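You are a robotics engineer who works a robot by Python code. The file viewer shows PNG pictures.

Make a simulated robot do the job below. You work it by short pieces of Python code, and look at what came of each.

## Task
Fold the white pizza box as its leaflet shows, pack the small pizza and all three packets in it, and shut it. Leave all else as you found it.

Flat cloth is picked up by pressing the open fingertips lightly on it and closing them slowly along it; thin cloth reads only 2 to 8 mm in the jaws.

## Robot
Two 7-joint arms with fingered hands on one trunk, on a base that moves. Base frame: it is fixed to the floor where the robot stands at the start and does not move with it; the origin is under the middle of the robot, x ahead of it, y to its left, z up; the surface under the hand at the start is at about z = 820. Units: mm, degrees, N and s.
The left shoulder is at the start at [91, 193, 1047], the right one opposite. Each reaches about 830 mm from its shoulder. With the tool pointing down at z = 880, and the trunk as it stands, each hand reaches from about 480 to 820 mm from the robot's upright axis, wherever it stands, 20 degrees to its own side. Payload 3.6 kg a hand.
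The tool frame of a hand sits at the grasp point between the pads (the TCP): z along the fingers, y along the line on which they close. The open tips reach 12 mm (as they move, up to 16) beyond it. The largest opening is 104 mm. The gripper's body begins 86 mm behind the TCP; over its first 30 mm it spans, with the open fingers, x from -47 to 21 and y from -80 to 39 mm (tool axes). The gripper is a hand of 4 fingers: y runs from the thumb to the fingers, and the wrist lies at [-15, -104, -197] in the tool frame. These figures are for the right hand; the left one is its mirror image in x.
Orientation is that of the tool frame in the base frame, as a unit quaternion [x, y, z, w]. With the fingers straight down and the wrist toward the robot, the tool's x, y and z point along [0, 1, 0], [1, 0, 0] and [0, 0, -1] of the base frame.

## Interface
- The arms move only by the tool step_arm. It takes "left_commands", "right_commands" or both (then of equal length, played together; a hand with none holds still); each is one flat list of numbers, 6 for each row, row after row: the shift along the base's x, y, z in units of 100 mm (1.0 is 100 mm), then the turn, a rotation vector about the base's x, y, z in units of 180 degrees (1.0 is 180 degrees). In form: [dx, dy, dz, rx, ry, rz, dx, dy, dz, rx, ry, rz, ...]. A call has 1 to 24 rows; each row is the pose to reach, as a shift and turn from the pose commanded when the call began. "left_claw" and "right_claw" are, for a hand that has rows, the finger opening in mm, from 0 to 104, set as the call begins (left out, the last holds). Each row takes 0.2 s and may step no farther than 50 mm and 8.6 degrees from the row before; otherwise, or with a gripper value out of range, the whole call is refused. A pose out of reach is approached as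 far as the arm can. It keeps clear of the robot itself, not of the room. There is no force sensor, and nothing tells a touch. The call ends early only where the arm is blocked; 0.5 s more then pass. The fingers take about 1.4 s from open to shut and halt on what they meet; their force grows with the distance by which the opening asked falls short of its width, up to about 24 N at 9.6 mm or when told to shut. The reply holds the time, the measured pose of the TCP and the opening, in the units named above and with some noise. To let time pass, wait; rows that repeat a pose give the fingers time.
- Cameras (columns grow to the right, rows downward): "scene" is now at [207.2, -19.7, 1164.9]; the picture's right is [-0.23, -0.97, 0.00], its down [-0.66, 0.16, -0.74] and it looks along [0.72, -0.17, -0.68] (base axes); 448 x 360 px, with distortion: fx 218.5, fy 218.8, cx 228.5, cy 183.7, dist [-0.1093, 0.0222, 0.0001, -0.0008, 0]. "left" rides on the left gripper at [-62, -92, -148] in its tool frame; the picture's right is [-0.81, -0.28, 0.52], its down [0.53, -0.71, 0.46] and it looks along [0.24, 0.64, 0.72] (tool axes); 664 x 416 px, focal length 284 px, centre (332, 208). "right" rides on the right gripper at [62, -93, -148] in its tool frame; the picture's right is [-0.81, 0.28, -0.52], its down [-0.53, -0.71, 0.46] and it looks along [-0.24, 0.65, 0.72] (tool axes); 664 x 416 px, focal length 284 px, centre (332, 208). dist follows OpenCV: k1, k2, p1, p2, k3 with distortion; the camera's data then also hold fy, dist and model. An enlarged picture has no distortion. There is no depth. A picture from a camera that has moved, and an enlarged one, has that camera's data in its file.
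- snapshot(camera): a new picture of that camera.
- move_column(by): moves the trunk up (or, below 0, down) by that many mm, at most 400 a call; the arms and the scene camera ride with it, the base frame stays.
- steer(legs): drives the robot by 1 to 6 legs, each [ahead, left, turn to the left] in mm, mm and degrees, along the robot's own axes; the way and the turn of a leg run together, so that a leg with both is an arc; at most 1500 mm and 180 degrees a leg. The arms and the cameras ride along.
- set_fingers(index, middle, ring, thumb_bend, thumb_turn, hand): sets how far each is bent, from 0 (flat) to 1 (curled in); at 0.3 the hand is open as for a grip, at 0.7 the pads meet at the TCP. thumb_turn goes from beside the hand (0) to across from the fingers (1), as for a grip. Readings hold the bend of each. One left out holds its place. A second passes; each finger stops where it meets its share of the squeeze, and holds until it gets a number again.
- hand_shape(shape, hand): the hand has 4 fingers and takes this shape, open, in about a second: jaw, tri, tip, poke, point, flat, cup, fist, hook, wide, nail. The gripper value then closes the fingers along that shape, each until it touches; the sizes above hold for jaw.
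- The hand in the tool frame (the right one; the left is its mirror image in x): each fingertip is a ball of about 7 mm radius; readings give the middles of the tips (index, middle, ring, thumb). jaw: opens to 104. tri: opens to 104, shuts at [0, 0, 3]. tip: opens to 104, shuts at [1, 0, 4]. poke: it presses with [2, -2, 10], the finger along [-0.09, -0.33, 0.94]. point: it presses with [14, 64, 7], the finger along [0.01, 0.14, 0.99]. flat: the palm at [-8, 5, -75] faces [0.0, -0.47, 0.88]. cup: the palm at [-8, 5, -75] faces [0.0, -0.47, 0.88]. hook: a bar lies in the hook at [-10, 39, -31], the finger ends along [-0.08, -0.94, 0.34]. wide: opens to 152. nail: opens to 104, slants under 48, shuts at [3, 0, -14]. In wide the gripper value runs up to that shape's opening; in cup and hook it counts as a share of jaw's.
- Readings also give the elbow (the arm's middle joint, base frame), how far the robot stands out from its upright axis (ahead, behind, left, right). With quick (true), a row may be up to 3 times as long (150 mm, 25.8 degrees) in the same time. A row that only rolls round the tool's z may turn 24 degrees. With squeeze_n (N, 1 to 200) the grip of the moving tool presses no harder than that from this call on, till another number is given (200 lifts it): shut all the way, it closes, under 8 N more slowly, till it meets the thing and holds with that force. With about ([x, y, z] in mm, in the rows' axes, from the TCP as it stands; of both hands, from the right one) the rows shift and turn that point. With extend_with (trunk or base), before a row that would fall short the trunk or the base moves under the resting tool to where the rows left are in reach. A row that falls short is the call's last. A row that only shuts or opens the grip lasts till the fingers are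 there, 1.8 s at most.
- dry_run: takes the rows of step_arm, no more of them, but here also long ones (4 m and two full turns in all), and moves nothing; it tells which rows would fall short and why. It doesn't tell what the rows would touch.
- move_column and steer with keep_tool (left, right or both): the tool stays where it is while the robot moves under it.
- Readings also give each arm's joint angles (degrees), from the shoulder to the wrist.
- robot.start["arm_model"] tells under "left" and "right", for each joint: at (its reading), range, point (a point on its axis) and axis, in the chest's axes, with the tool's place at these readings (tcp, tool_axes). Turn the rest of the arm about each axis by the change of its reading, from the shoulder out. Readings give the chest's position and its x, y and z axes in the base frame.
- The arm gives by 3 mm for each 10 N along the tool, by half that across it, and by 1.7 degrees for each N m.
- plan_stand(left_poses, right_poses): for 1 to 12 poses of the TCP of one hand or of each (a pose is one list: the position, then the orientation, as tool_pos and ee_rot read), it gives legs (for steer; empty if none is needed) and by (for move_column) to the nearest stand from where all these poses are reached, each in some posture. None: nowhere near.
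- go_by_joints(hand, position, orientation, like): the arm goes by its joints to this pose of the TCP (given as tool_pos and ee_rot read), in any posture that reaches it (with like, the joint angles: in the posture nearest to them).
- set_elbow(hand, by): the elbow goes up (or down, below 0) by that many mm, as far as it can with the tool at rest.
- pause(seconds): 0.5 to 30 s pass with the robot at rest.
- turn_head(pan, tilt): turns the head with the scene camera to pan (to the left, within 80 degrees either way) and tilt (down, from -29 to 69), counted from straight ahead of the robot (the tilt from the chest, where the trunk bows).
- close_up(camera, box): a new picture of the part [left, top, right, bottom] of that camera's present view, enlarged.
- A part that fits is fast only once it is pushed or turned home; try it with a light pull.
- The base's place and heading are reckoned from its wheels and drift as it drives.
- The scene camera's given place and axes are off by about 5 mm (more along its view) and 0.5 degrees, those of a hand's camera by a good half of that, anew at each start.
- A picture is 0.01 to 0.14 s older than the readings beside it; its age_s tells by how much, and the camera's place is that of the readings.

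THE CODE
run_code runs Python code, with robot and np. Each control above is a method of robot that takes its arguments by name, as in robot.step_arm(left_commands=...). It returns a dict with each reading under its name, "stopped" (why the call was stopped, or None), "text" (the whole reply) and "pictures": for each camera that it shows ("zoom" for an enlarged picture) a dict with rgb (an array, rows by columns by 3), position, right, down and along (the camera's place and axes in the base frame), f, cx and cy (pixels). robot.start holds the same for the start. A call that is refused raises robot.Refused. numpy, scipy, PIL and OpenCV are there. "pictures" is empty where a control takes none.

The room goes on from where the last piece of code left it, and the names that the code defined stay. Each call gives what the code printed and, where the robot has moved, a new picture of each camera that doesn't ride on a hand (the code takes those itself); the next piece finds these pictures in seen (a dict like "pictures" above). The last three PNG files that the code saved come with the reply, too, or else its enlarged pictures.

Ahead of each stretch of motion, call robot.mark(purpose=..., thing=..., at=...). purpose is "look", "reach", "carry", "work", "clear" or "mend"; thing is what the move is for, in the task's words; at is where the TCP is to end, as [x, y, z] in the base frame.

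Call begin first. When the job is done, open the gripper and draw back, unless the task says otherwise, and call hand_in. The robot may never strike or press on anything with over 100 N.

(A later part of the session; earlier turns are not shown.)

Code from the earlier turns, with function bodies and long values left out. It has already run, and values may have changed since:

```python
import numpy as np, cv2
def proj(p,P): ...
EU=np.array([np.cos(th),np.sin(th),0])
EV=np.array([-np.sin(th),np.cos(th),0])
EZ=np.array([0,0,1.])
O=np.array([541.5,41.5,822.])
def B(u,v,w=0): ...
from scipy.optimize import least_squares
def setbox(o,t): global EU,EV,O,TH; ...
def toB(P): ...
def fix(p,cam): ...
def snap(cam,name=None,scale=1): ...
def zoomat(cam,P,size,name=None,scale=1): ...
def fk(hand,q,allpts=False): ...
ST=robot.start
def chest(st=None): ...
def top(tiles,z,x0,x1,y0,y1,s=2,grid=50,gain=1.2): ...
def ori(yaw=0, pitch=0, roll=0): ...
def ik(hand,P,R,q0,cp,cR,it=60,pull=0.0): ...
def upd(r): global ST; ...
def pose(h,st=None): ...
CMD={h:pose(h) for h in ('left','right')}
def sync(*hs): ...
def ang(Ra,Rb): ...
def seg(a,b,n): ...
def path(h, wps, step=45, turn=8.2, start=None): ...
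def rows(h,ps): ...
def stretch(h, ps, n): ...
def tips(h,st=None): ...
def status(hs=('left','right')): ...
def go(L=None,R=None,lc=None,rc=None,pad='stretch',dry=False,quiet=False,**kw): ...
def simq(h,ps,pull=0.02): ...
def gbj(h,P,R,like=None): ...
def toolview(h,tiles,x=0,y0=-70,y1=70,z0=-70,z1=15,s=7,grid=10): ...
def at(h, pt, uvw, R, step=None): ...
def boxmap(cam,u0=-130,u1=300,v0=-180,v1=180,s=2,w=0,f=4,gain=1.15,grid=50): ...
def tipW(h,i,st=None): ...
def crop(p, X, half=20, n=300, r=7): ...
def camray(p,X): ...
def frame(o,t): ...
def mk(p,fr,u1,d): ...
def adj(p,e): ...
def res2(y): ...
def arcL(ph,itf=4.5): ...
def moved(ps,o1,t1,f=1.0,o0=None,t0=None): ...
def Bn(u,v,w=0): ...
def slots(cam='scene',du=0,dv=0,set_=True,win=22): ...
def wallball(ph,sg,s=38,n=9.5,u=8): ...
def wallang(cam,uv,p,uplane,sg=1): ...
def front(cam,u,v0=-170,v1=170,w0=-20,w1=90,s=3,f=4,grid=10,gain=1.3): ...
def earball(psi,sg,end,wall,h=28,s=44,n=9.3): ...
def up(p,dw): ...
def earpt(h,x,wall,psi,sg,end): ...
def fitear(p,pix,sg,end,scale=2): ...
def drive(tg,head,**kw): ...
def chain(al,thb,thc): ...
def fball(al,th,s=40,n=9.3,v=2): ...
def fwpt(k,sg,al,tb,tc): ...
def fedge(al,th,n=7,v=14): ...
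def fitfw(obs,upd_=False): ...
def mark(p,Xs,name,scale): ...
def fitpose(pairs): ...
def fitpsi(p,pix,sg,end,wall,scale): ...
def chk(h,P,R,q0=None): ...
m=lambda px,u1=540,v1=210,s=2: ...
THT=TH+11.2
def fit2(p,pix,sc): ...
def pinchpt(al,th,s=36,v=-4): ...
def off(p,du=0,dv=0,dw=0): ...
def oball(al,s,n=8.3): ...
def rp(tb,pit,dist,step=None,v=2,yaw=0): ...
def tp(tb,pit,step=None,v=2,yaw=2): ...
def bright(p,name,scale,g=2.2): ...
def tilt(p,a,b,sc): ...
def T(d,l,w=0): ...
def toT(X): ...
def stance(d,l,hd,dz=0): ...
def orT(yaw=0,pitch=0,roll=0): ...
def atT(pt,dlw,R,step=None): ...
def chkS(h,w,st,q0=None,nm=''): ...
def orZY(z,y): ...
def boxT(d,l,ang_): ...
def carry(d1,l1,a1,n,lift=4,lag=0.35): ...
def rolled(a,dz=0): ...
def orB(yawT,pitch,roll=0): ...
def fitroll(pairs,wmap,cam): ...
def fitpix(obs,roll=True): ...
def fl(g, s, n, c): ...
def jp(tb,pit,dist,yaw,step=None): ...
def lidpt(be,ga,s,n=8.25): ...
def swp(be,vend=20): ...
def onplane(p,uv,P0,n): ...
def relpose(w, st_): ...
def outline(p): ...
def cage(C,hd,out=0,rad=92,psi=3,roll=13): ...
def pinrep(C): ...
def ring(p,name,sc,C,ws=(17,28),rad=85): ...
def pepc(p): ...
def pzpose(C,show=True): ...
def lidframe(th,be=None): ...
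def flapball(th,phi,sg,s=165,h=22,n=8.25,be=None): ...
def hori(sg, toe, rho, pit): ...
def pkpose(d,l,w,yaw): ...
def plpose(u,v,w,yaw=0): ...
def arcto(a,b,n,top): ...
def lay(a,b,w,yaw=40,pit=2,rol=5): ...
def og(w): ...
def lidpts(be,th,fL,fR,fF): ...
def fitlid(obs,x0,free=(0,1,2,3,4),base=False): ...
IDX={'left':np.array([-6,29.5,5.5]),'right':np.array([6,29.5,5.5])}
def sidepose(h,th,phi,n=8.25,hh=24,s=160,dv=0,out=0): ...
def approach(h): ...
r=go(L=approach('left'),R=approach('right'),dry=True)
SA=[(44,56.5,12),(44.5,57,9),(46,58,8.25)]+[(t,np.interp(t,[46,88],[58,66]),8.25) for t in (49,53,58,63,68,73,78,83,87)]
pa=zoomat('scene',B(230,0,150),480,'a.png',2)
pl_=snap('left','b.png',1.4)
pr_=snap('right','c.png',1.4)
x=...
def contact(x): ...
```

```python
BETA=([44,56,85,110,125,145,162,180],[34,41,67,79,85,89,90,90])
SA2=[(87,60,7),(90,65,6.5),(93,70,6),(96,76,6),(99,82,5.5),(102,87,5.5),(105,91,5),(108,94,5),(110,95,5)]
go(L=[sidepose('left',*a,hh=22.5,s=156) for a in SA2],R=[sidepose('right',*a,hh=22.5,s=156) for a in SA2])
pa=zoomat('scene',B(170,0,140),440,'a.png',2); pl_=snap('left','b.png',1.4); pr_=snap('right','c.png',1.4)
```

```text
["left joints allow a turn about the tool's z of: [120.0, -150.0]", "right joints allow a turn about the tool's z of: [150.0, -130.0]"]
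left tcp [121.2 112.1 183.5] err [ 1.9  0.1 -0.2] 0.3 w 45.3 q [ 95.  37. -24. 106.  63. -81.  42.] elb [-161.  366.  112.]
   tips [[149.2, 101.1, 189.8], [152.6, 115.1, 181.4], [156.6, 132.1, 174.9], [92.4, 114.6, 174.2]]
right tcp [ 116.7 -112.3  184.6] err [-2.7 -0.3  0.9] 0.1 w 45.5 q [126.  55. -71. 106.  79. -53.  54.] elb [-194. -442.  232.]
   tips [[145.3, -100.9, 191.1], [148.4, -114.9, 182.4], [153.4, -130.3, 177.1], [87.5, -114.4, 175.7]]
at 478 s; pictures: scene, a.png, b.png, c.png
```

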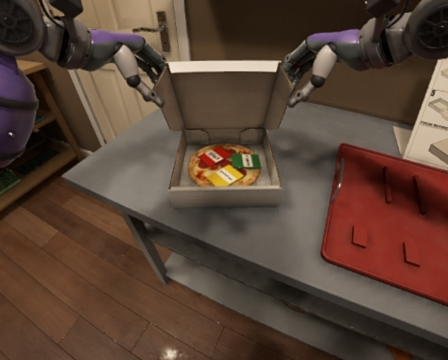

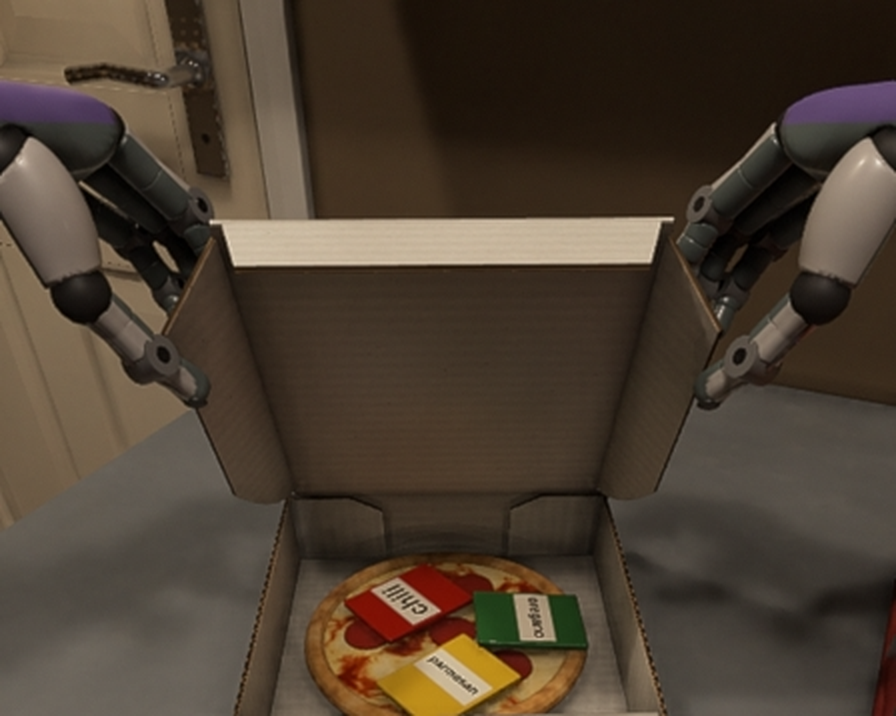

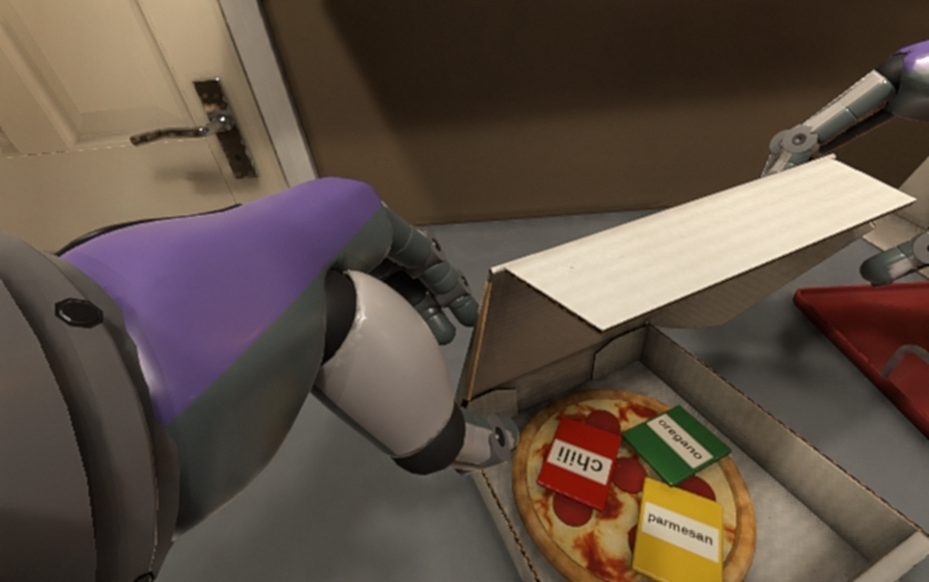

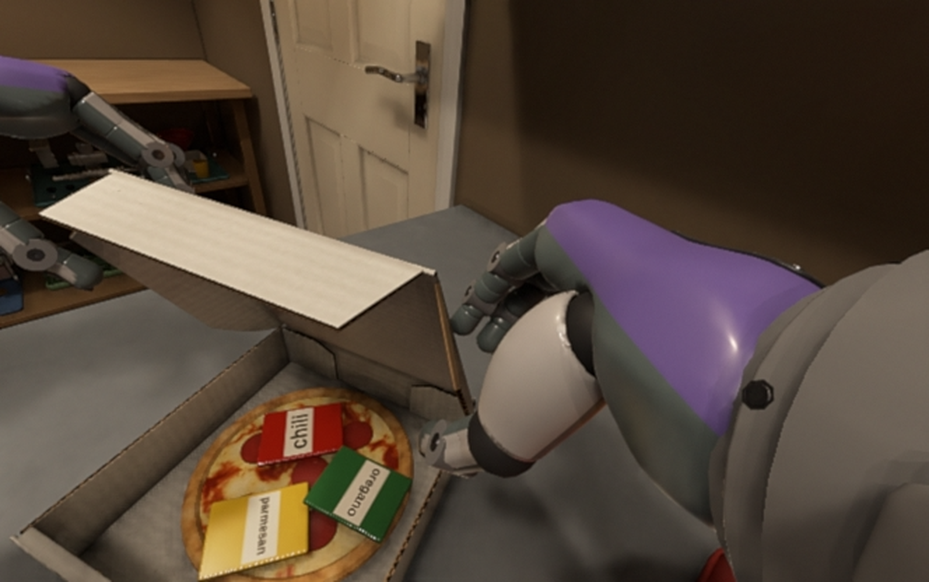

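```python
x=fitlid([(pa,2,{'CL':(210,220),'CR':(673,218),'TL':(164,335),'TR':(722,333),'UL':(234,492),'UR':(657,491),'BL':(287,497),'BR':(606,495),'FL':(233,266),'FR':(650,265)}),
(pl_,1.4,{'CL':(491,269),'CR':(834,156),'TL':(464,403),'UR':(720,324),'BR':(648,325),'FR':(915,201),'FL':(602,329),'AR':(924,533)}),
(pr_,1.4,{'CR':(437,273),'CL':(112,171),'UL':(211,329),'BL':(280,328),'FL':(39,214),'FR':(338,327),'AL':(14,537)})],[80,118,62,62,66],base=True)
contact(x)
zoomat('left',tipW('left',0),90,'b.png',1.4); zoomat('right',tipW('right',0),90,'c.png',1.4); zoomat('scene',tipW('right',0),110,'a.png',2);
```

```text
be,th,fL,fR,fF,du,dv,dt [ 90.4 117.2  56.   56.9  67.9   1.4  -0.2   1.3] res [-0.4  2.2  0.4  1.3 -0.4 -0.  -0.2 -1.8  0.5  2.9 -1.8 -0.1 -0.7 -0.5 -2.  -2.6  0.8  1.5  0.9  0.3  0.4  1.9 -0.9  0.6  2.  -0.3  1.  -0.6 -1.3
 -2.7  0.2  0.1  1.2  1.6  7.8  1.9  1.7 -2.3 -1.5 -2.6 -0.  -4.4  2.3 -6.2 -0.8 -1.7  2.1 -1.5 -0.1 -2.2]
left s 151.7 h -5.3 n 3.6
right s 154.6 h 0.5 n 7.2
at 478 s; pictures: b.png, c.png, a.png
```

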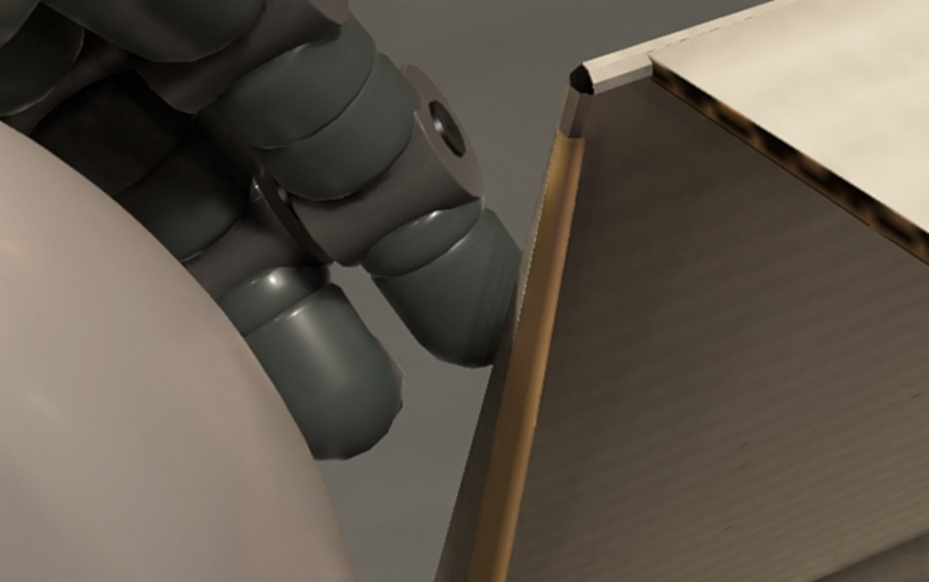

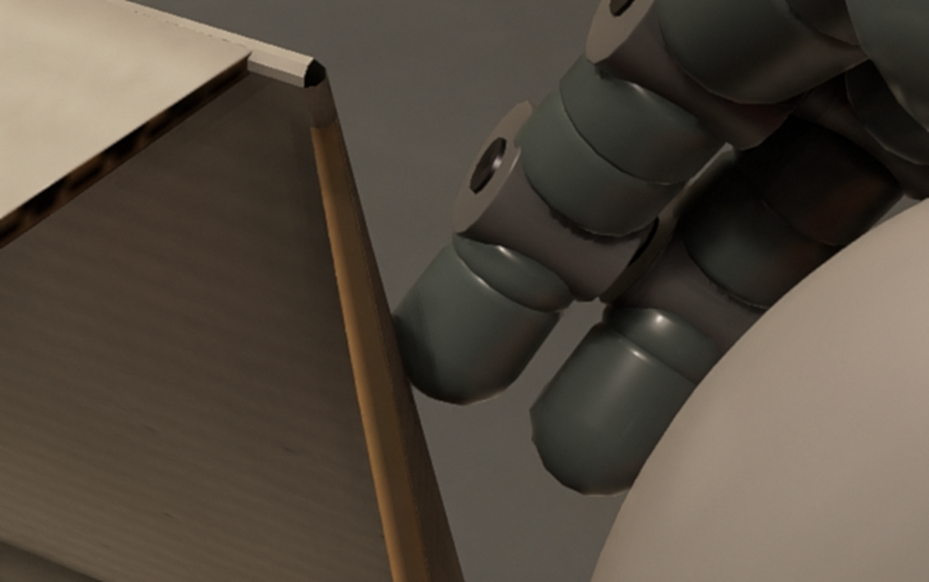

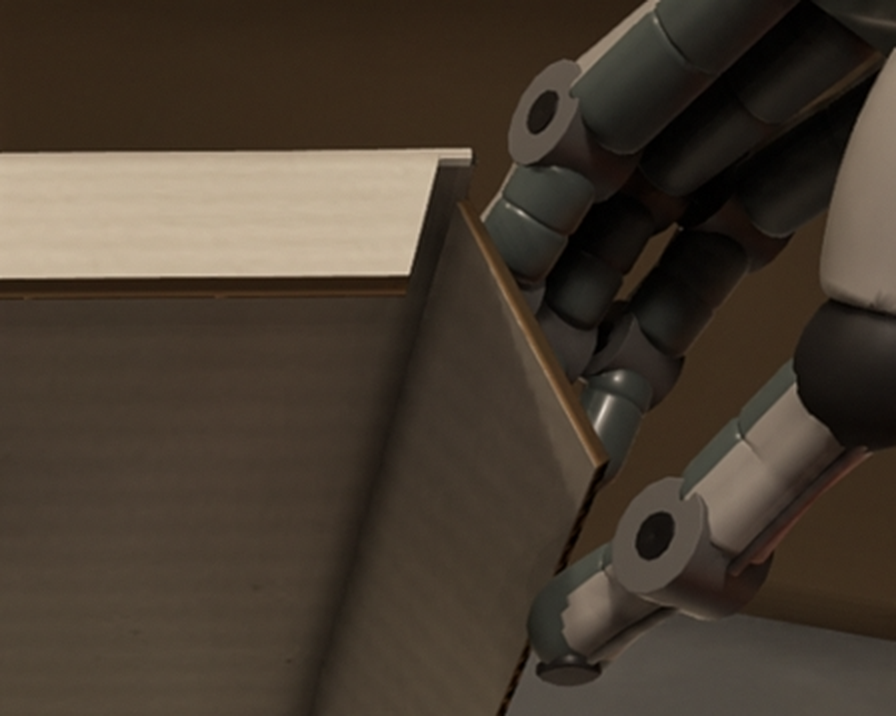

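```python
BETA=([44,85,117,180],[34,68,90,90])
def bk(h,th,hh,out=0):
    sg=1 if h=='left' else -1
    return at(h,IDX[h],flapball(th,56,sg,155,hh,7.5)+[0,sg*out,0],hori(sg,-8,30,np.interp(th,[50,112],[32,12])))
SR=[(113,3),(109,5),(103,6),(96,6),(88,6),(80,6),(73,6),(67,6),(62,7),(58,9,3),(56,14,18)]
end={h:at(h,IDX[h],(285,sg*200,185),hori(sg,-2,45,25)) for h,sg in (('left',1),('right',-1))}
PP={h:[bk(h,*a) for a in SR]+path(h,[end[h]+(30,)],start=bk(h,*SR[-1])) for h in ('left','right')}
r=go(L=PP['left'],R=PP['right'],dry=True)
if 'every row' in r['text']:
    robot.mark(purpose='mend',thing='side flaps of the lid',at=[float(x) for x in end['right'][0]])
    go(L=PP['left'],R=PP['right'])
    pa=zoomat('scene',B(200,0,80),520,'a.png',2); pl_=snap('left','b.png',1.4); pr_=snap('right','c.png',1.4)
```

```text
14 rows; every row is in reach
left fingertips at the last pose, as now bent (base frame): [[796.0, 232.0, 1009.0], [799.0, 244.0, 997.0], [802.0, 259.0, 990.0], [743.0, 231.0, 980.0]]
right fingertips at the last pose, as now bent (base frame): [[851.0, -169.0, 1007.0], [858.0, -180.0, 997.0], [865.0, -192.0, 989.0], [800.0, -183.0, 979.0]]
["left joints allow a turn about the tool's z of: [30.0, -100.0]", "right joints allow a turn about the tool's z of: [100.0, -40.0]"]
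left tcp [260.5 210.5 170.7] err [ 1.8  1.5 -1.5] 0.4 w 43.3 q [ 97.  32. -16.  64.  79. -59.   3.] elb [-143.  346.  112.]
   tips [[285.9, 202.5, 185.3], [291.7, 214.3, 173.9], [297.0, 229.2, 164.1], [235.7, 210.4, 154.1]]
right tcp [ 258.9 -210.8  173.3] err [ 0.1 -1.8  1.1] 0.2 w 42.1 q [110.  46. -55.  66. 108. -39.   4.] elb [-164. -403.  174.]
   tips [[285.6, -202.8, 187.8], [290.4, -214.2, 176.4], [296.4, -228.1, 168.5], [232.6, -208.3, 158.6]]
at 481 s; pictures: scene, a.png, b.png, c.png
```

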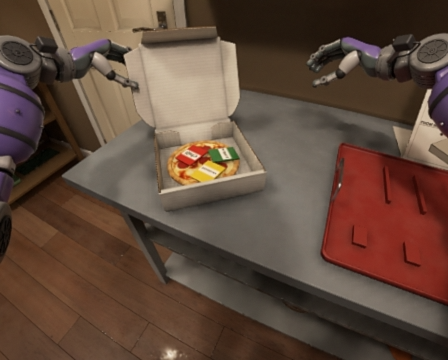

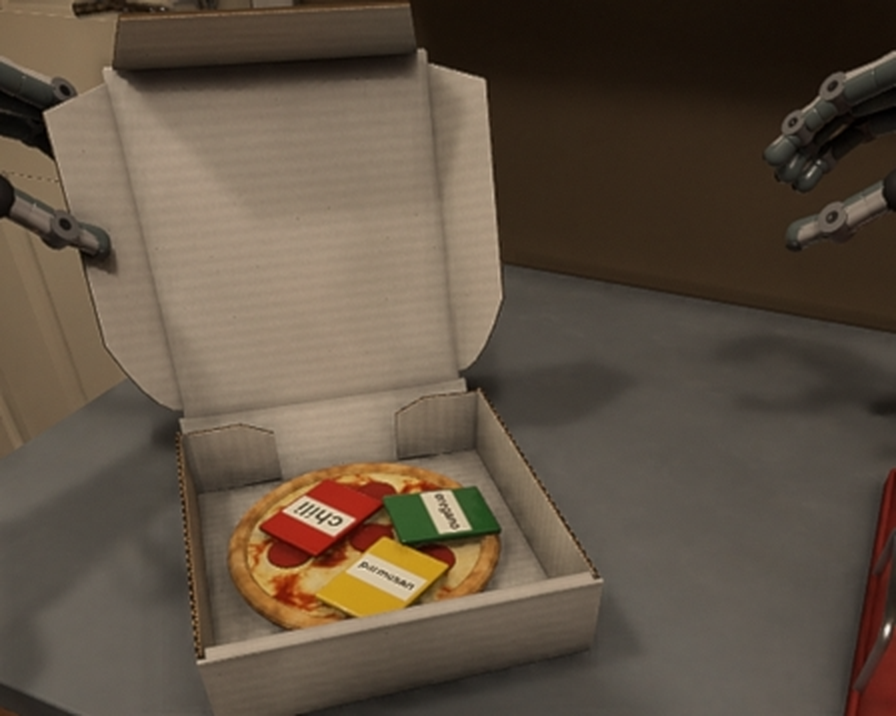

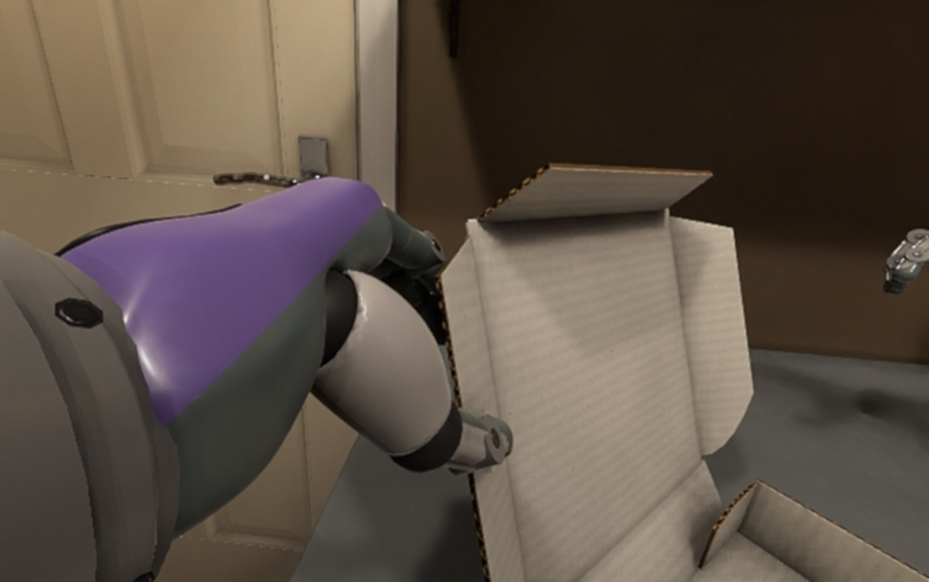

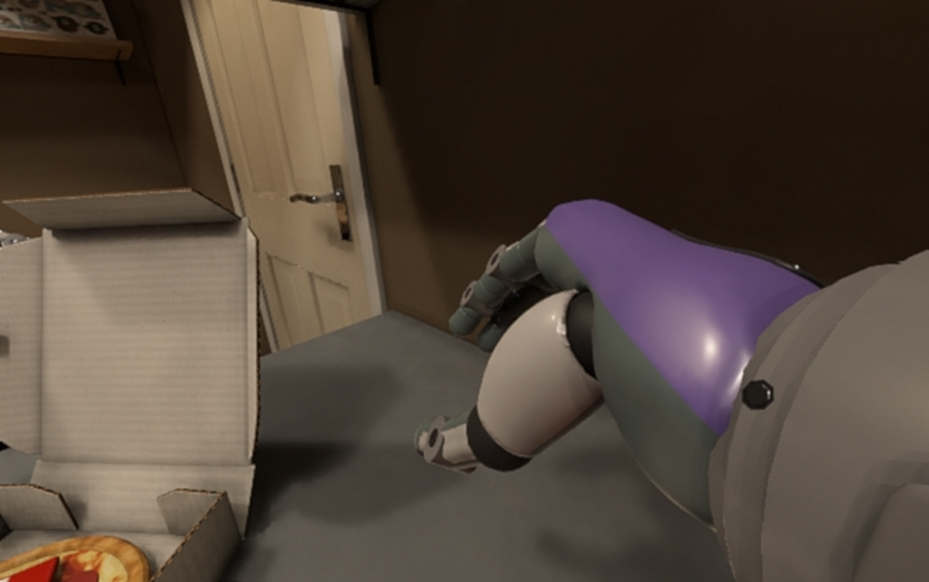

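```python
obs=[(pa,2,{'CL':(104,68),'CR':(427,49),'TL':(44,113),'TR':(486,80),'UL':(106,348),'UR':(504,296),'KL':(180,419),'KR':(466,379),'BL':(177,435),'BR':(482,391),'AL':(197,662),'AR':(602,579),'GR':(595,645),'FL':(122,17)}),
(pl_,1.4,{'CL':(469,220),'CR':(669,209),'TR':(733,228),'UR':(753,394),'BR':(759,482),'FR':(712,172),'FL':(551,164),'TL':(440,278)}),
(pr_,1.4,{'CR':(247,217),'CL':(43,229),'KL':(38,460),'KR':(254,465),'FL':(3,199),'FR':(192,189),'BR':(226,493)})]
def fitlid(obs,x0,free=(0,1,2,3,4),base=False,b0=(0,0,0)):
    x0=np.array(list(x0)+list(b0),float); fr=list(free)+([5,6,7] if base else [])
    def f(z):
        x=x0.copy(); x[fr]=z; D=lidpts(*x[:5]); t=np.radians(x[7]); out=[]
        for pp,sc,prs in obs:
            for k,uv in prs.items():
                n=D[k]; X=B(x[5]+n[0]*np.cos(t)-n[1]*np.sin(t),x[6]+n[0]*np.sin(t)+n[1]*np.cos(t),n[2])
                out+=list((proj(pp,X)-np.array(uv)/sc)*((X-pp['position'])@pp['along'])/pp['f'])
        return np.array(out)
    s=least_squares(f,x0[fr],loss='soft_l1',f_scale=2); x=x0.copy(); x[fr]=s.x; print('be,th,fL,fR,fF,du,dv,dt',x.round(1),'res',s.fun.round(1)); return x
x=fitlid(obs,[55,75,56,56,68],base=True,b0=(0,25,14))
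setbox(B(x[5],x[6]),TH+x[7]); print(toT(O),TH-THT,toB(np.array(ST['robot x, y, heading'][:2]+[0])))
K,es,ei=lidframe(x[1],x[0])
for i in range(4): d=toB(tipW('left',i))-K; print(i,'s',round(d@es,1),'D',round(d@ei,1),'L',round(d[1],1))
P,R=pose('left'); Rb=np.stack([EU,EV,EZ])@R; print('axes in s,D,L',[(np.array([Rb[:,k]@es,Rb[:,k]@ei,Rb[1,k]])).round(2) for k in range(3)])
```

```text
be,th,fL,fR,fF,du,dv,dt [52.6 68.1 33.1 45.9 69.4 15.6 19.5 16.1] res [-0.9  1.6 -0.8  1.6 -1.  -1.   0.9 -1.2 -0.4 -0.2  0.5  1.3 -1.2  2.4  0.2  1.  -0.2  0.1 -0.9 -0.9  0.1  1.9  1.8  1.5 -1.6  3.7 -2.1 -0.1 -0.8
  1.4 -0.7  0.3 -0.   0.2  1.3 -0.6 -0.1 -0.8  1.8  0.9  0.6  0.5  0.2 -1.4  2.5 -0.5  1.2 -0.8  0.5  0.1  3.7 -0.1 -0.6 -0.7 -0.2 -2.7  1.9 -2.8]
[ 91.23 -31.     0.  ] 41.915375414728175 [-490.37  116.46 -821.95]
0 s 159.7 D -8.0 L 100.7
1 s 152.5 D -20.4 L 110.4
2 s 146.8 D -32.7 L 123.3
3 s 113.6 D 23.1 L 122.2
axes in s,D,L [array([-0.41, -0.71,  0.58]), array([ 0.72, -0.64, -0.28]), array([-0.57, -0.3 , -0.77])]
at 481 s; pictures: none, as the robot has not moved
```

```python
P,R=CMD['left']; eD=ei[0]*EU+ei[2]*EZ
robot.mark(purpose='mend',thing='left side flap of the lid',at=[float(x) for x in P+85*EV+8*eD])
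go(L=[(P+1*eD,R)],lc=104,quiet=True)
go(L=[(P+4*eD,R)],quiet=True)
status(['left'])
pl_=snap('left','b.png',1.4); pa=zoomat('scene',B(250,60,130),400,'a.png',2)
```

```text
["left joints allow a turn about the tool's z of: [40.0, -100.0]"]
["left joints allow a turn about the tool's z of: [40.0, -100.0]"]
left tcp [284.1 114.8 173.6] err [ 1.6  0.3 -0.1] 0.4 w 101.8 q [ 97.  32. -16.  66.  79. -59.   4.] elb [-63. 360. 113.]
   tips [[331.7, 92.5, 201.0], [341.1, 101.2, 189.7], [349.0, 114.8, 181.5], [233.0, 128.8, 146.7]]
at 483 s; pictures: scene, b.png, a.png
```

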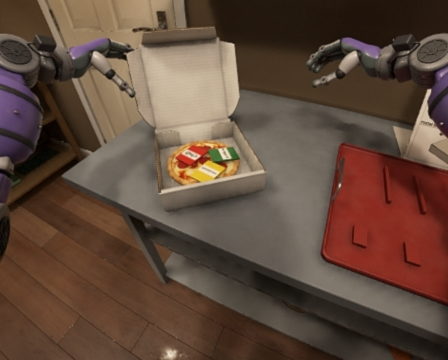

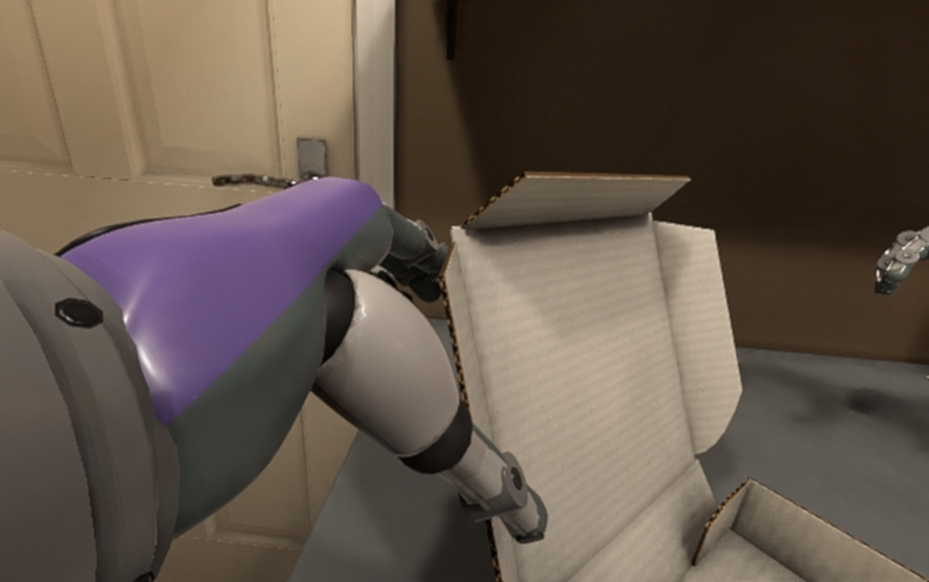

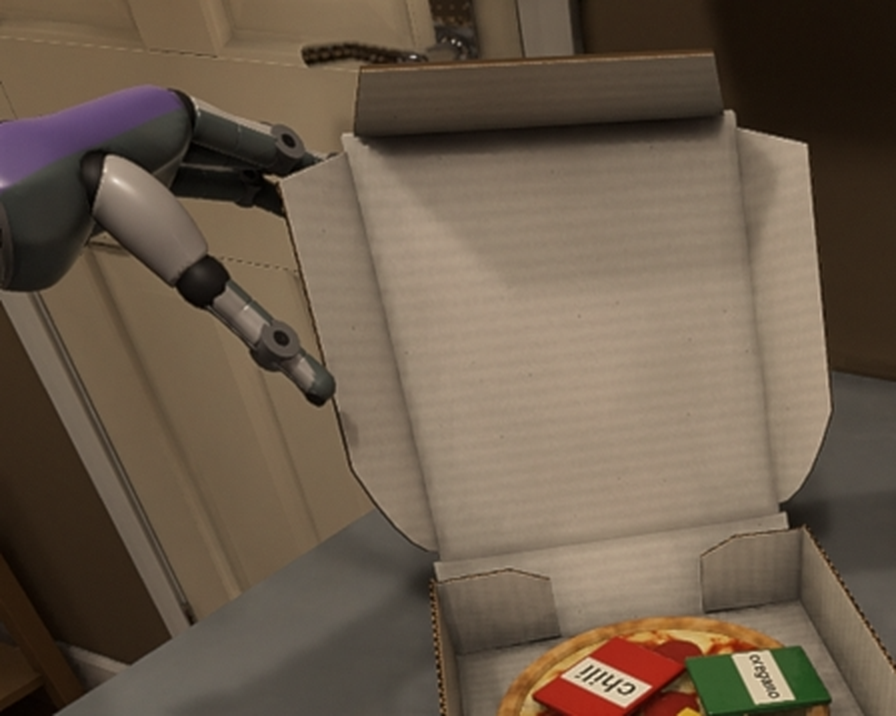

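```python
MT={'left':np.array([11,106.,-19]),'right':np.array([-11,106.,-19])}
def flatR(sg,toe,pit,tw=0):
    t=np.radians(toe); p=np.radians(pit); n0=np.array([0,-sg,0.]); f0=np.array([np.cos(p),0,-np.sin(p)]); up=np.array([np.sin(p),0,np.cos(p)])
    f=np.cos(t)*f0+np.sin(t)*n0; n=-np.sin(t)*f0+np.cos(t)*n0; n=np.cos(np.radians(tw))*n+np.sin(np.radians(tw))*up
    a=np.radians(28.3); y=np.cos(a)*f-np.sin(a)*n; z=np.sin(a)*f+np.cos(a)*n
    return np.stack([EU,EV,EZ],1)@np.stack([np.cross(y,z),y,z],1)
BETA=([67,85,117,145,180],[52,68,88,90,90])
def fpose(h,th,L,D=21,s=158,toe=None,pit=None,tw=None):
    sg=1 if h=='left' else -1; K,es,ei=lidframe(th)
    toe=np.interp(th,[72,100],[14,22]) if toe is None else toe; tw=np.interp(th,[72,100],[0,4]) if tw is None else tw
    pit=np.interp(th,[67,117,162],[27,38,55]) if pit is None else pit
    return at(h,MT[h],K+s*es+D*ei+[0,sg*L,0],flatR(sg,toe,pit,tw))
cp,cR=chest()
for h in ('left','right'):
    q=None
    for a in ((67,160),(67,133),(72,101),(100,101),(130,101),(162,101)): q=chk(h,*fpose(h,*a),q)
P,R=fpose('right',67,133); print(toB(P+np.array([[12.2,96,-24.9],[-11,106,-19],[-32.5,97.5,-23.6],[41,57,-47],[62,-93,-148],[-15,-104,-197]])@R.T).round(0))
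P,R=fpose('right',162,101); print(toB(P+np.array([[12.2,96,-24.9],[-11,106,-19],[-32.5,97.5,-23.6],[41,57,-47],[62,-93,-148],[-15,-104,-197]])@R.T).round(0))
```

```text
left [204. 115. 248.] [ 87.  37. -10. 103.  56. -73. 109.] err 0.0 margin 41 elb [-89. 392.  83.]
left [204.  88. 248.] [ 89.  35. -14. 103.  53. -73. 111.] err 0.0 margin 41 elb [-82. 378.  85.]
left [188.  56. 255.] [ 91.  32. -17. 106.  49. -76. 117.] err 0.0 margin 38 elb [-74. 359.  89.]
left [ 99.  71. 272.] [ 86.  37. -10. 122.  62. -82. 131.] err 0.0 margin 22 elb [-91. 392.  80.]
left [ 31.  71. 240.] [ 80.  42.  -9. 135.  66. -86. 146.] err 0.0 margin 9 elb [-110.  418.   71.]
left [  9.  71. 173.] [ 69.  43.  -8. 139.  68. -85. 152.] err 0.0 margin 5 elb [-141.  433.   42.]
right [ 204. -115.  248.] [119.  26. -55.  57. 106. -55.  68.] err 0.0 margin 49 elb [-208. -289.  202.]
right [204. -88. 248.] [117.  24. -51.  61.  99. -55.  73.] err 0.0 margin 47 elb [-202. -280.  191.]
right [188. -56. 255.] [115.  24. -50.  69.  92. -55.  84.] err 0.0 margin 47 elb [-204. -282.  184.]
right [ 99. -71. 272.] [109.  35. -42.  87. 100. -63.  95.] err 0.0 margin 52 elb [-249. -326.  163.]
right [ 31. -71. 240.] [103.  45. -41. 103. 102. -65. 107.] err 0.0 margin 41 elb [-297. -358.  149.]
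right [  9. -71. 173.] [ 98.  48. -44. 107. 104. -67. 111.] err 0.0 margin 37 elb [-317. -364.  133.]
[[ 287. -136.  219.]
 [ 286. -133.  193.]
 [ 268. -135.  178.]
 [ 262. -148.  264.]
 [ 119. -209.  360.]
 [  64. -254.  302.]]
[[  68. -107.  101.]
 [  55. -101.   80.]
 [  32. -103.   75.]
 [  69. -127.  151.]
 [  -7. -212.  293.]
 [ -82. -254.  262.]]
at 483 s; pictures: none, as the robot has not moved
```

```python
P,R=CMD['left']
preL=fpose('left',67,215,D=40); preR=fpose('right',67,215,D=40)
pl=path('left',[(P+25*EV+2*eD,R,13),(P+65*EV+3*eD,R,22),preL]); pr=path('right',[preR])
r=go(L=pl,R=pr,dry=True)
if 'every row' in r['text']:
    robot.mark(purpose='mend',thing='side flaps of the lid',at=[float(x) for x in preR[0]])
    go(L=pl,R=pr)
    r=upd(robot.steer(legs=[[0.0,0.0,15.0]],keep_tool='both')); sync(); print(r['stopped'],ST['robot x, y, heading'])
    r=upd(robot.hand_shape(shape='flat',hand='left')); r=upd(robot.hand_shape(shape='flat',hand='right'))
    status(); print(ST['left_fingertips'],ST['right_fingertips'])
    pa=zoomat('scene',B(180,0,110),560,'a.png',2); pl_=snap('left','b.png',1.4); pr_=snap('right','c.png',1.4)
```

```text
13 rows; every row is in reach
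left fingertips at the last pose, as now bent (base frame): [[700.0, 279.0, 1057.0], [693.0, 275.0, 1041.0], [684.0, 275.0, 1027.0], [615.0, 210.0, 1104.0]]
right fingertips at the last pose, as now bent (base frame): [[822.0, -58.0, 1068.0], [815.0, -61.0, 1053.0], [809.0, -67.0, 1039.0], [766.0, -67.0, 1090.0]]
["left joints allow a turn about the tool's z of: [60.0, -120.0]", "right joints allow a turn about the tool's z of: [30.0, -70.0]"]
left tcp [187.5 169.9 255.8] err [ 0.9 -0.5  0.7] 0.5 w 101.8 q [ 83.  46.  -5. 106.  65. -73. 108.] elb [-112.  438.   92.]
   tips [[241.7, 182.1, 235.3], [235.0, 181.0, 219.7], [225.8, 185.3, 205.2], [137.3, 151.9, 282.1]]
right tcp [ 184.2 -171.6  254.5] err [-2.3 -1.2 -0.6] 0.2 w 42.1 q [123.  33. -62.  54. 119. -57.  60.] elb [-230. -317.  222.]
   tips [[214.4, -175.4, 246.3], [206.2, -174.8, 231.6], [199.3, -178.1, 216.3], [159.6, -160.3, 267.9]]
None [57.4, -82.9, 23.1]
left tcp [187.  170.2 255.8] err [ 0.   0.1 -0.1] 0.1 w 0.2 q [ 96.  26. -21.  95.  61. -71. 103.] elb [-127.  431.  104.]
   tips [[269.9, 216.8, 227.5], [268.9, 216.6, 201.9], [250.1, 217.7, 186.3], [244.5, 229.2, 273.2]]
right tcp [ 184.  -171.2  254.3] err [0.1 0.3 0.1] 0.0 w 96.0 q [120.  60. -62.  72. 121. -53.  66.] elb [-230. -342.  213.]
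   tips [[263.5, -212.0, 226.0], [261.7, -207.1, 203.1], [244.8, -211.9, 187.7], [239.7, -229.4, 277.7]]
[[-12.7, 95.6, -23.6], [10.5, 106.0, -20.6], [33.0, 97.0, -24.0], [-41.6, 56.5, -46.5]] [[10.8, 91.2, -18.8], [-10.5, 98.5, -11.9], [-31.8, 91.9, -18.6], [46.1, 52.3, -46.6]]
at 490 s; pictures: scene, a.png, b.png, c.png
```

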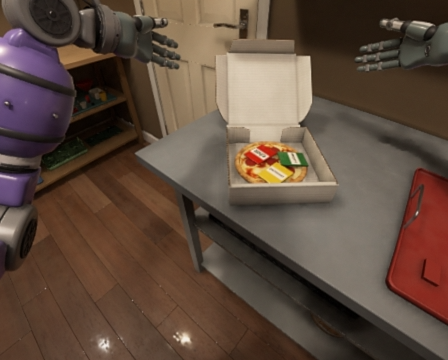

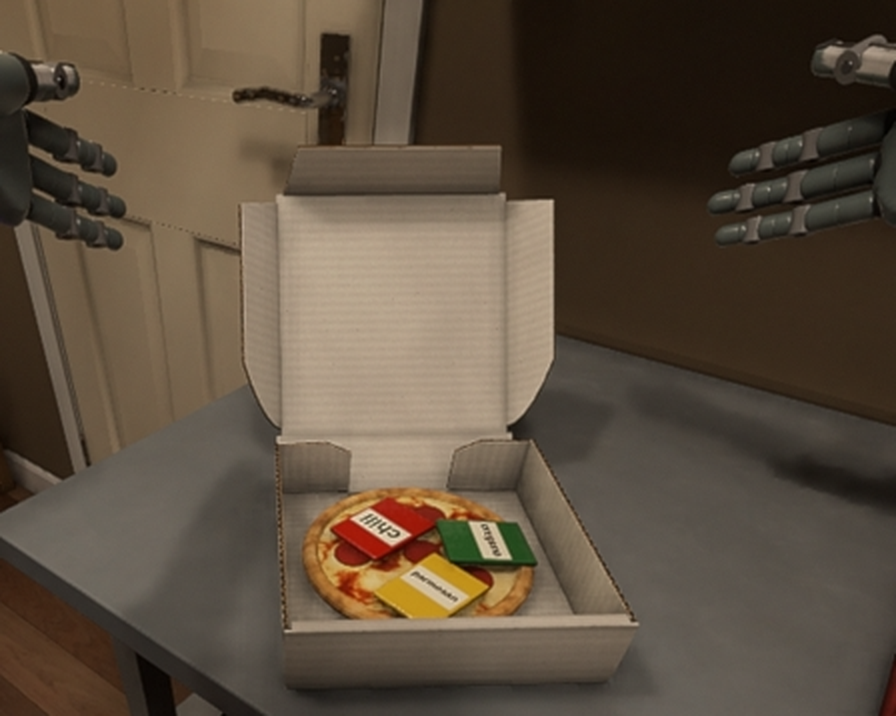

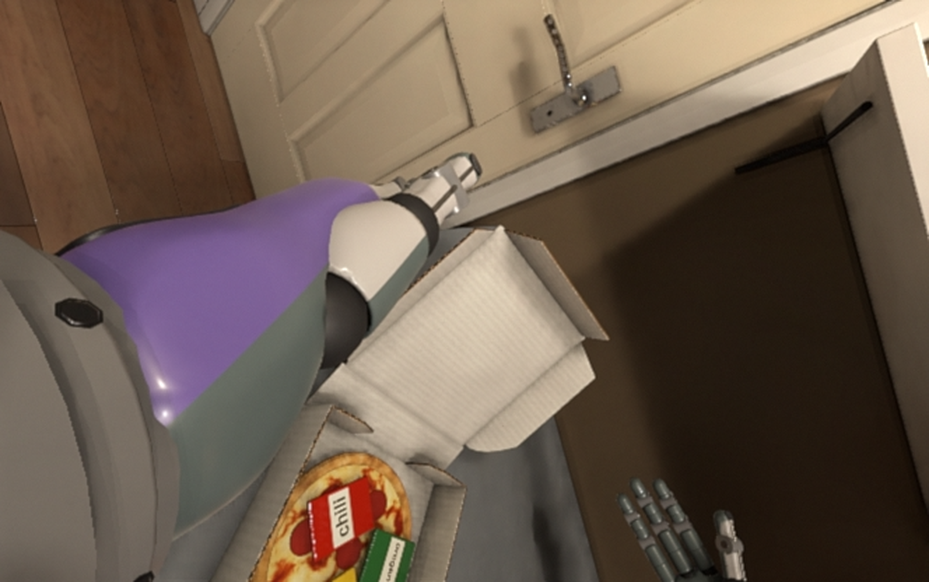

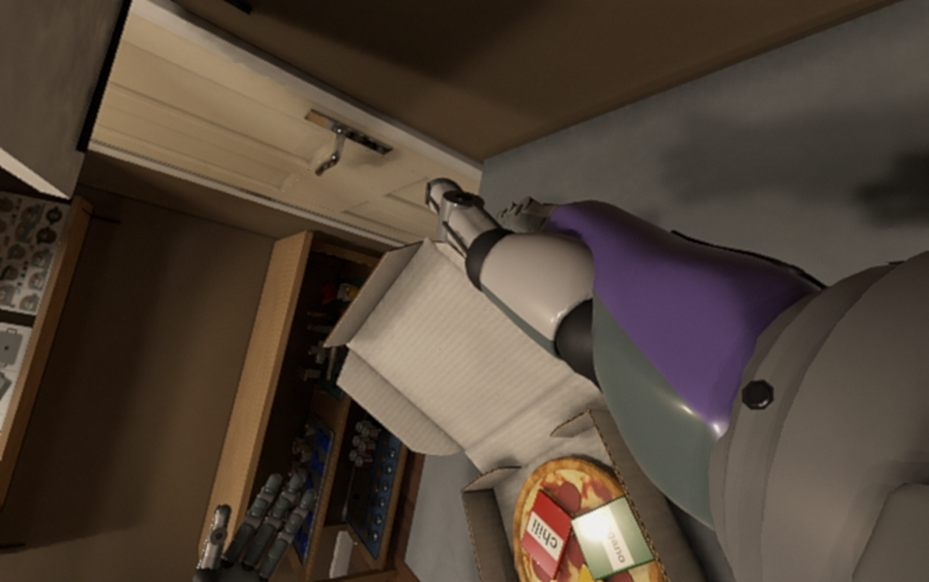

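```python
obs=[(pa,2,{'CL':(277,195),'CR':(506,194),'TL':(240,203),'TR':(554,200),'UL':(244,361),'UR':(554,358),'KL':(277,436),'KR':(512,433),'BL':(277,444),'BR':(533,441),'AL':(282,630),'AR':(638,624),'GR':(613,680),'GL':(287,686),'FL':(299,147),'FR':(501,146)}),
(pl_,1.4,{'CL':(501,227),'CR':(586,339),'TR':(595,377),'UR':(517,448),'BR':(466,487),'FR':(609,339),'FL':(541,238),'KR':(464,446),'KL':(345,364),'BL':(332,405)}),
(pr_,1.4,{'CR':(427,238),'CL':(347,345),'TL':(337,382),'UL':(411,451),'KL':(468,455),'FL':(324,344),'FR':(386,252),'BL':(462,491),'BR':(590,410)})]
x=fitlid(obs,[45,58,48,48,68],base=True)
x2=fitlid(obs[:1],[45,58,48,48,68],base=True)
im=boxmap('scene',-60,330,-170,170,s=2); im.save('bm.png')
```

```text
be,th,fL,fR,fF,du,dv,dt [38.5 47.3 45.5 44.7 69.6  1.5  1.4  0.3] res [-1.3  1.1 -1.8  0.4  0.1 -0.6 -0.3  0.  -0.   0.8  0.8 -0.2 -1.7  1.2  0.1  0.4 -0.9 -0.4 -0.4 -1.5  1.4  1.4  1.3 -0.  -2.9  1.4 -0.7  2.9 -1.3
 -0.4 -0.4 -0.6 -1.1 -0.3 -2.7 -0.2  0.6  1.1  0.3 -0.1  1.7  1.1  0.7  1.5  0.6  3.1 -0.5  5.6 -4.1  1.6  0.3  0.8 -0.1 -3.4 -0.1 -2.  -1.8 -0.5
  1.5 -1.6 -4.2 -4.  -2.6  1.2  0.5 -2.5 -1.4 -3.  -0.5 -3. ]
be,th,fL,fR,fF,du,dv,dt [37.5 47.6 43.4 46.5 70.5  3.   1.5  0.1] res [ 0.1  0.7 -0.6  0.1  0.3 -0.1  0.1 -0.5 -0.1  0.8  0.6 -0.5 -0.8  0.6  0.4  0.2 -0.2 -1.4  0.  -2.   1.3  0.   0.9 -0.8 -3.3  0.6 -0.8  1.4 -0.
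 -0.   0.8 -0.1]
at 490 s; pictures: bm.png
```

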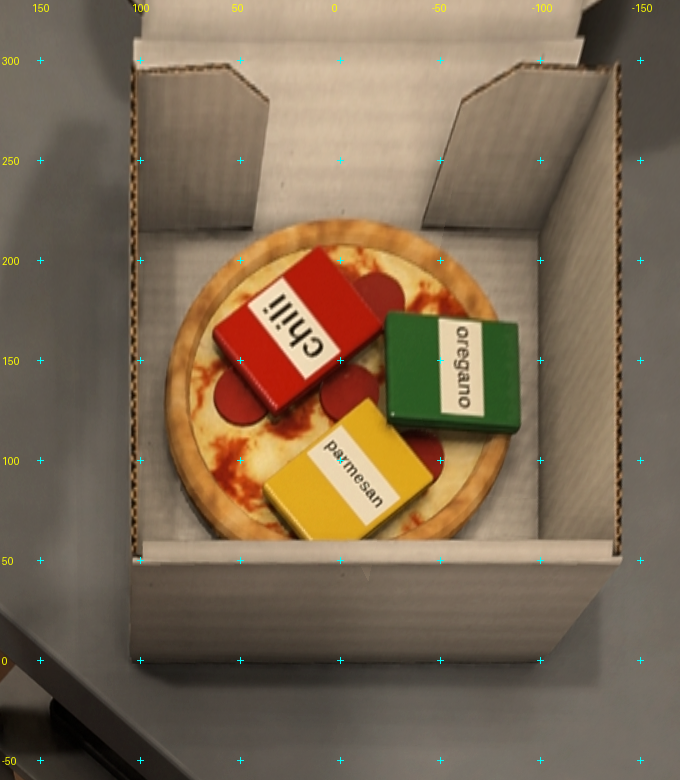

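```python
setbox(B(1.7,1.6),TH+0.2)
BETA=([47.5,85,117,145,180],[38,68,88,90,90])
def fpose(h,th,L,D=22,s=158,toe=None,pit=None,tw=None):
    sg=1 if h=='left' else -1; K,es,ei=lidframe(th)
    toe=np.interp(th,[60,100],[13,22]) if toe is None else toe; tw=np.interp(th,[60,100],[0,4]) if tw is None else tw
    pit=np.interp(th,[50,117,162],[28,38,55]) if pit is None else pit
    return at(h,MT[h],K+s*es+D*ei+[0,sg*L,0],flatR(sg,toe,pit,tw))
PP={h:path(h,[fpose(h,47.5,165,13)+(30,),fpose(h,47.5,141,10)+(13,)]) for h in ('left','right')}
r=go(L=PP['left'],R=PP['right'],dry=True)
if 'every row' in r['text']:
    robot.mark(purpose='reach',thing='side flaps of the lid',at=[float(x) for x in PP['right'][-1][0]])
    go(L=PP['left'],R=PP['right']); print(ST['left_fingertips'],ST['right_fingertips'])
    pa=zoomat('scene',B(330,0,150),420,'a.png',2); pl_=snap('left','b.png',1.4); pr_=snap('right','c.png',1.4)
```

```text
6 rows; every row is in reach
left fingertips at the last pose, as now bent (base frame): [[818.0, 292.0, 1002.0], [818.0, 290.0, 977.0], [800.0, 283.0, 962.0], [790.0, 292.0, 1049.0]]
right fingertips at the last pose, as now bent (base frame): [[931.0, 35.0, 1002.0], [927.0, 38.0, 978.0], [913.0, 28.0, 964.0], [918.0, 11.0, 1054.0]]
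["left joints allow a turn about the tool's z of: [40.0, -50.0]", "right joints allow a turn about the tool's z of: [30.0, -70.0]"]
left tcp [272.6  94.6 210.8] err [ 1.  -0.1  1.5] 0.3 w 0.2 q [102.  12. -27.  69.  54. -59.  94.] elb [-100.  353.  120.]
   tips [[354.6, 142.6, 182.0], [353.3, 142.4, 156.4], [334.4, 143.3, 140.9], [328.1, 155.6, 226.7]]
right tcp [272.1 -94.7 209.4] err [0.4 0.  0.1] 0.2 w 96.0 q [119.  40. -63.  53. 115. -49.  63.] elb [-150. -269.  202.]
   tips [[353.2, -143.0, 178.1], [352.7, -141.1, 154.0], [333.3, -139.3, 140.3], [328.9, -154.6, 227.9]]
[[-12.7, 95.6, -23.6], [10.5, 106.0, -20.6], [33.0, 97.0, -24.0], [-40.0, 56.3, -47.8]] [[10.7, 96.0, -23.9], [-10.8, 106.0, -19.2], [-32.0, 95.3, -20.4], [43.2, 55.7, -46.8]]
at 492 s; pictures: scene, a.png, b.png, c.png
```

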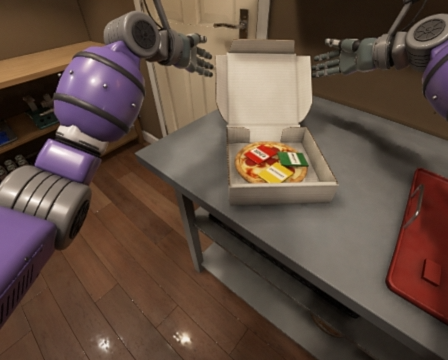

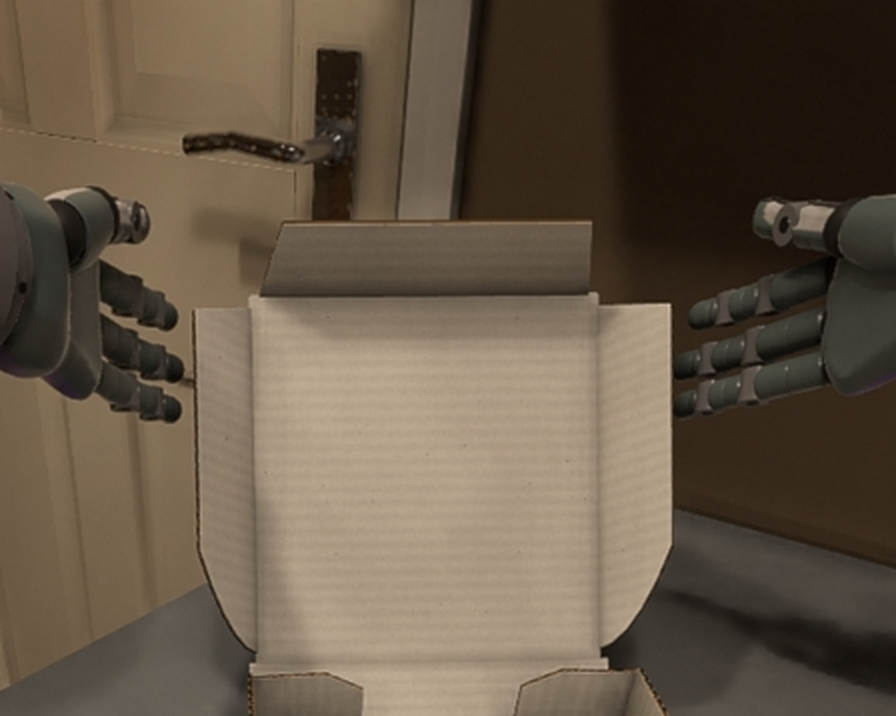

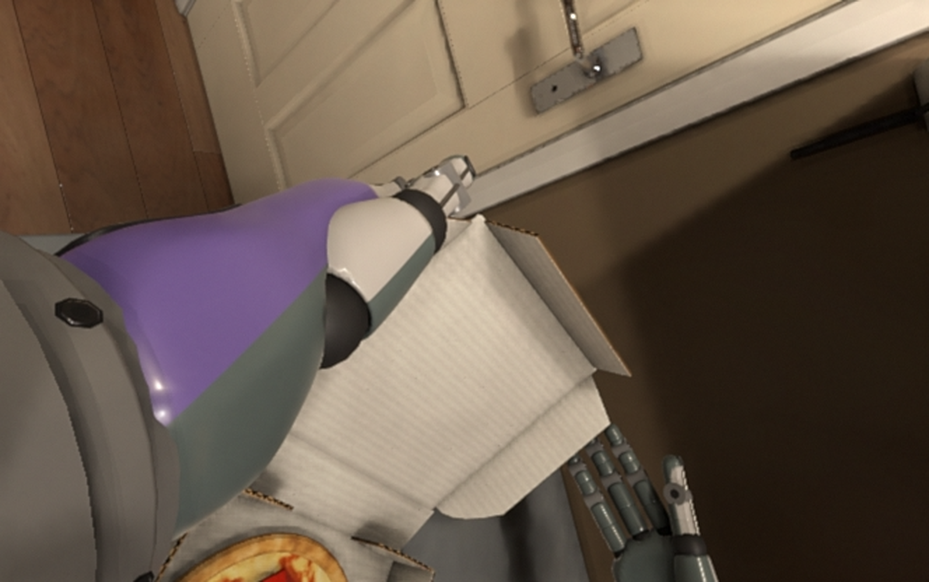

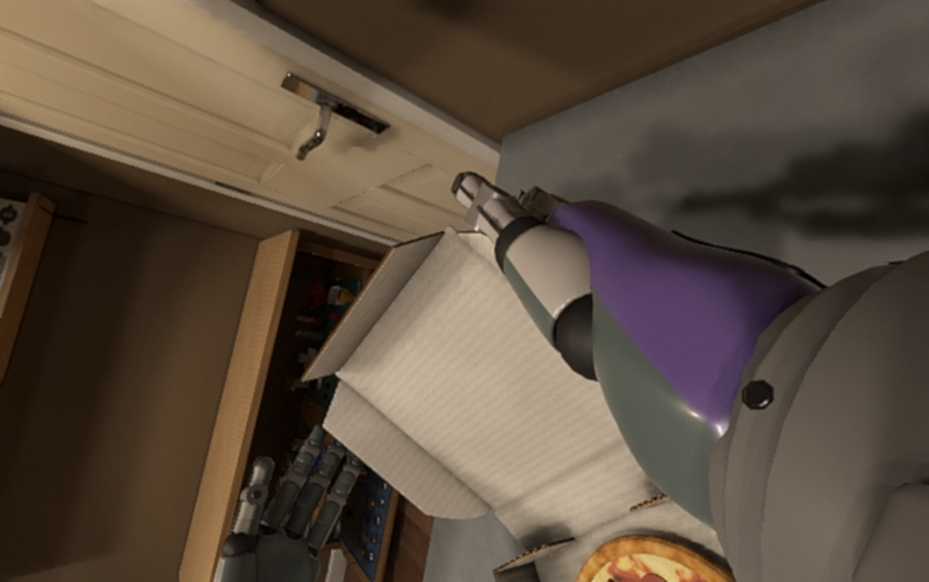

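```python
robot.mark(purpose='work',thing='side flaps of the lid',at=[float(x) for x in fpose('right',52,102)[0]])
FA=[(47.5,135,10)]+[(47.5+(f-45)*0.06,100.5+43.5*np.cos(np.radians(f)),43.5*np.sin(np.radians(f))-21) for f in (45,51,57,63,69,75,81)]+[(50,105,22.3)]
go(L=[fpose('left',*a) for a in FA],R=[fpose('right',*a) for a in FA])
pa=zoomat('scene',B(300,0,130),440,'a.png',2); pl_=snap('left','b.png',1.4); pr_=snap('right','c.png',1.4)
```

```text
["left joints allow a turn about the tool's z of: [50.0, -50.0]", "right joints allow a turn about the tool's z of: [40.0, -80.0]"]
left tcp [255.9  60.7 223.5] err [0.3 2.  0.6] 0.5 w 95.9 q [103.  11. -31.  73.  49. -60. 102.] elb [-95. 342. 122.]
   tips [[338.9, 113.6, 193.8], [338.7, 110.0, 167.5], [318.1, 111.9, 154.3], [311.1, 122.0, 239.8]]
right tcp [256.4 -60.2 224. ] err [ 0.8 -1.5  1.1] 0.5 w 0.1 q [122.  43. -69.  64. 111. -43.  75.] elb [-164. -281.  213.]
   tips [[339.3, -111.7, 193.2], [336.8, -110.0, 167.8], [319.9, -117.2, 153.3], [311.6, -121.0, 240.8]]
at 495 s; pictures: scene, a.png, b.png, c.png
```

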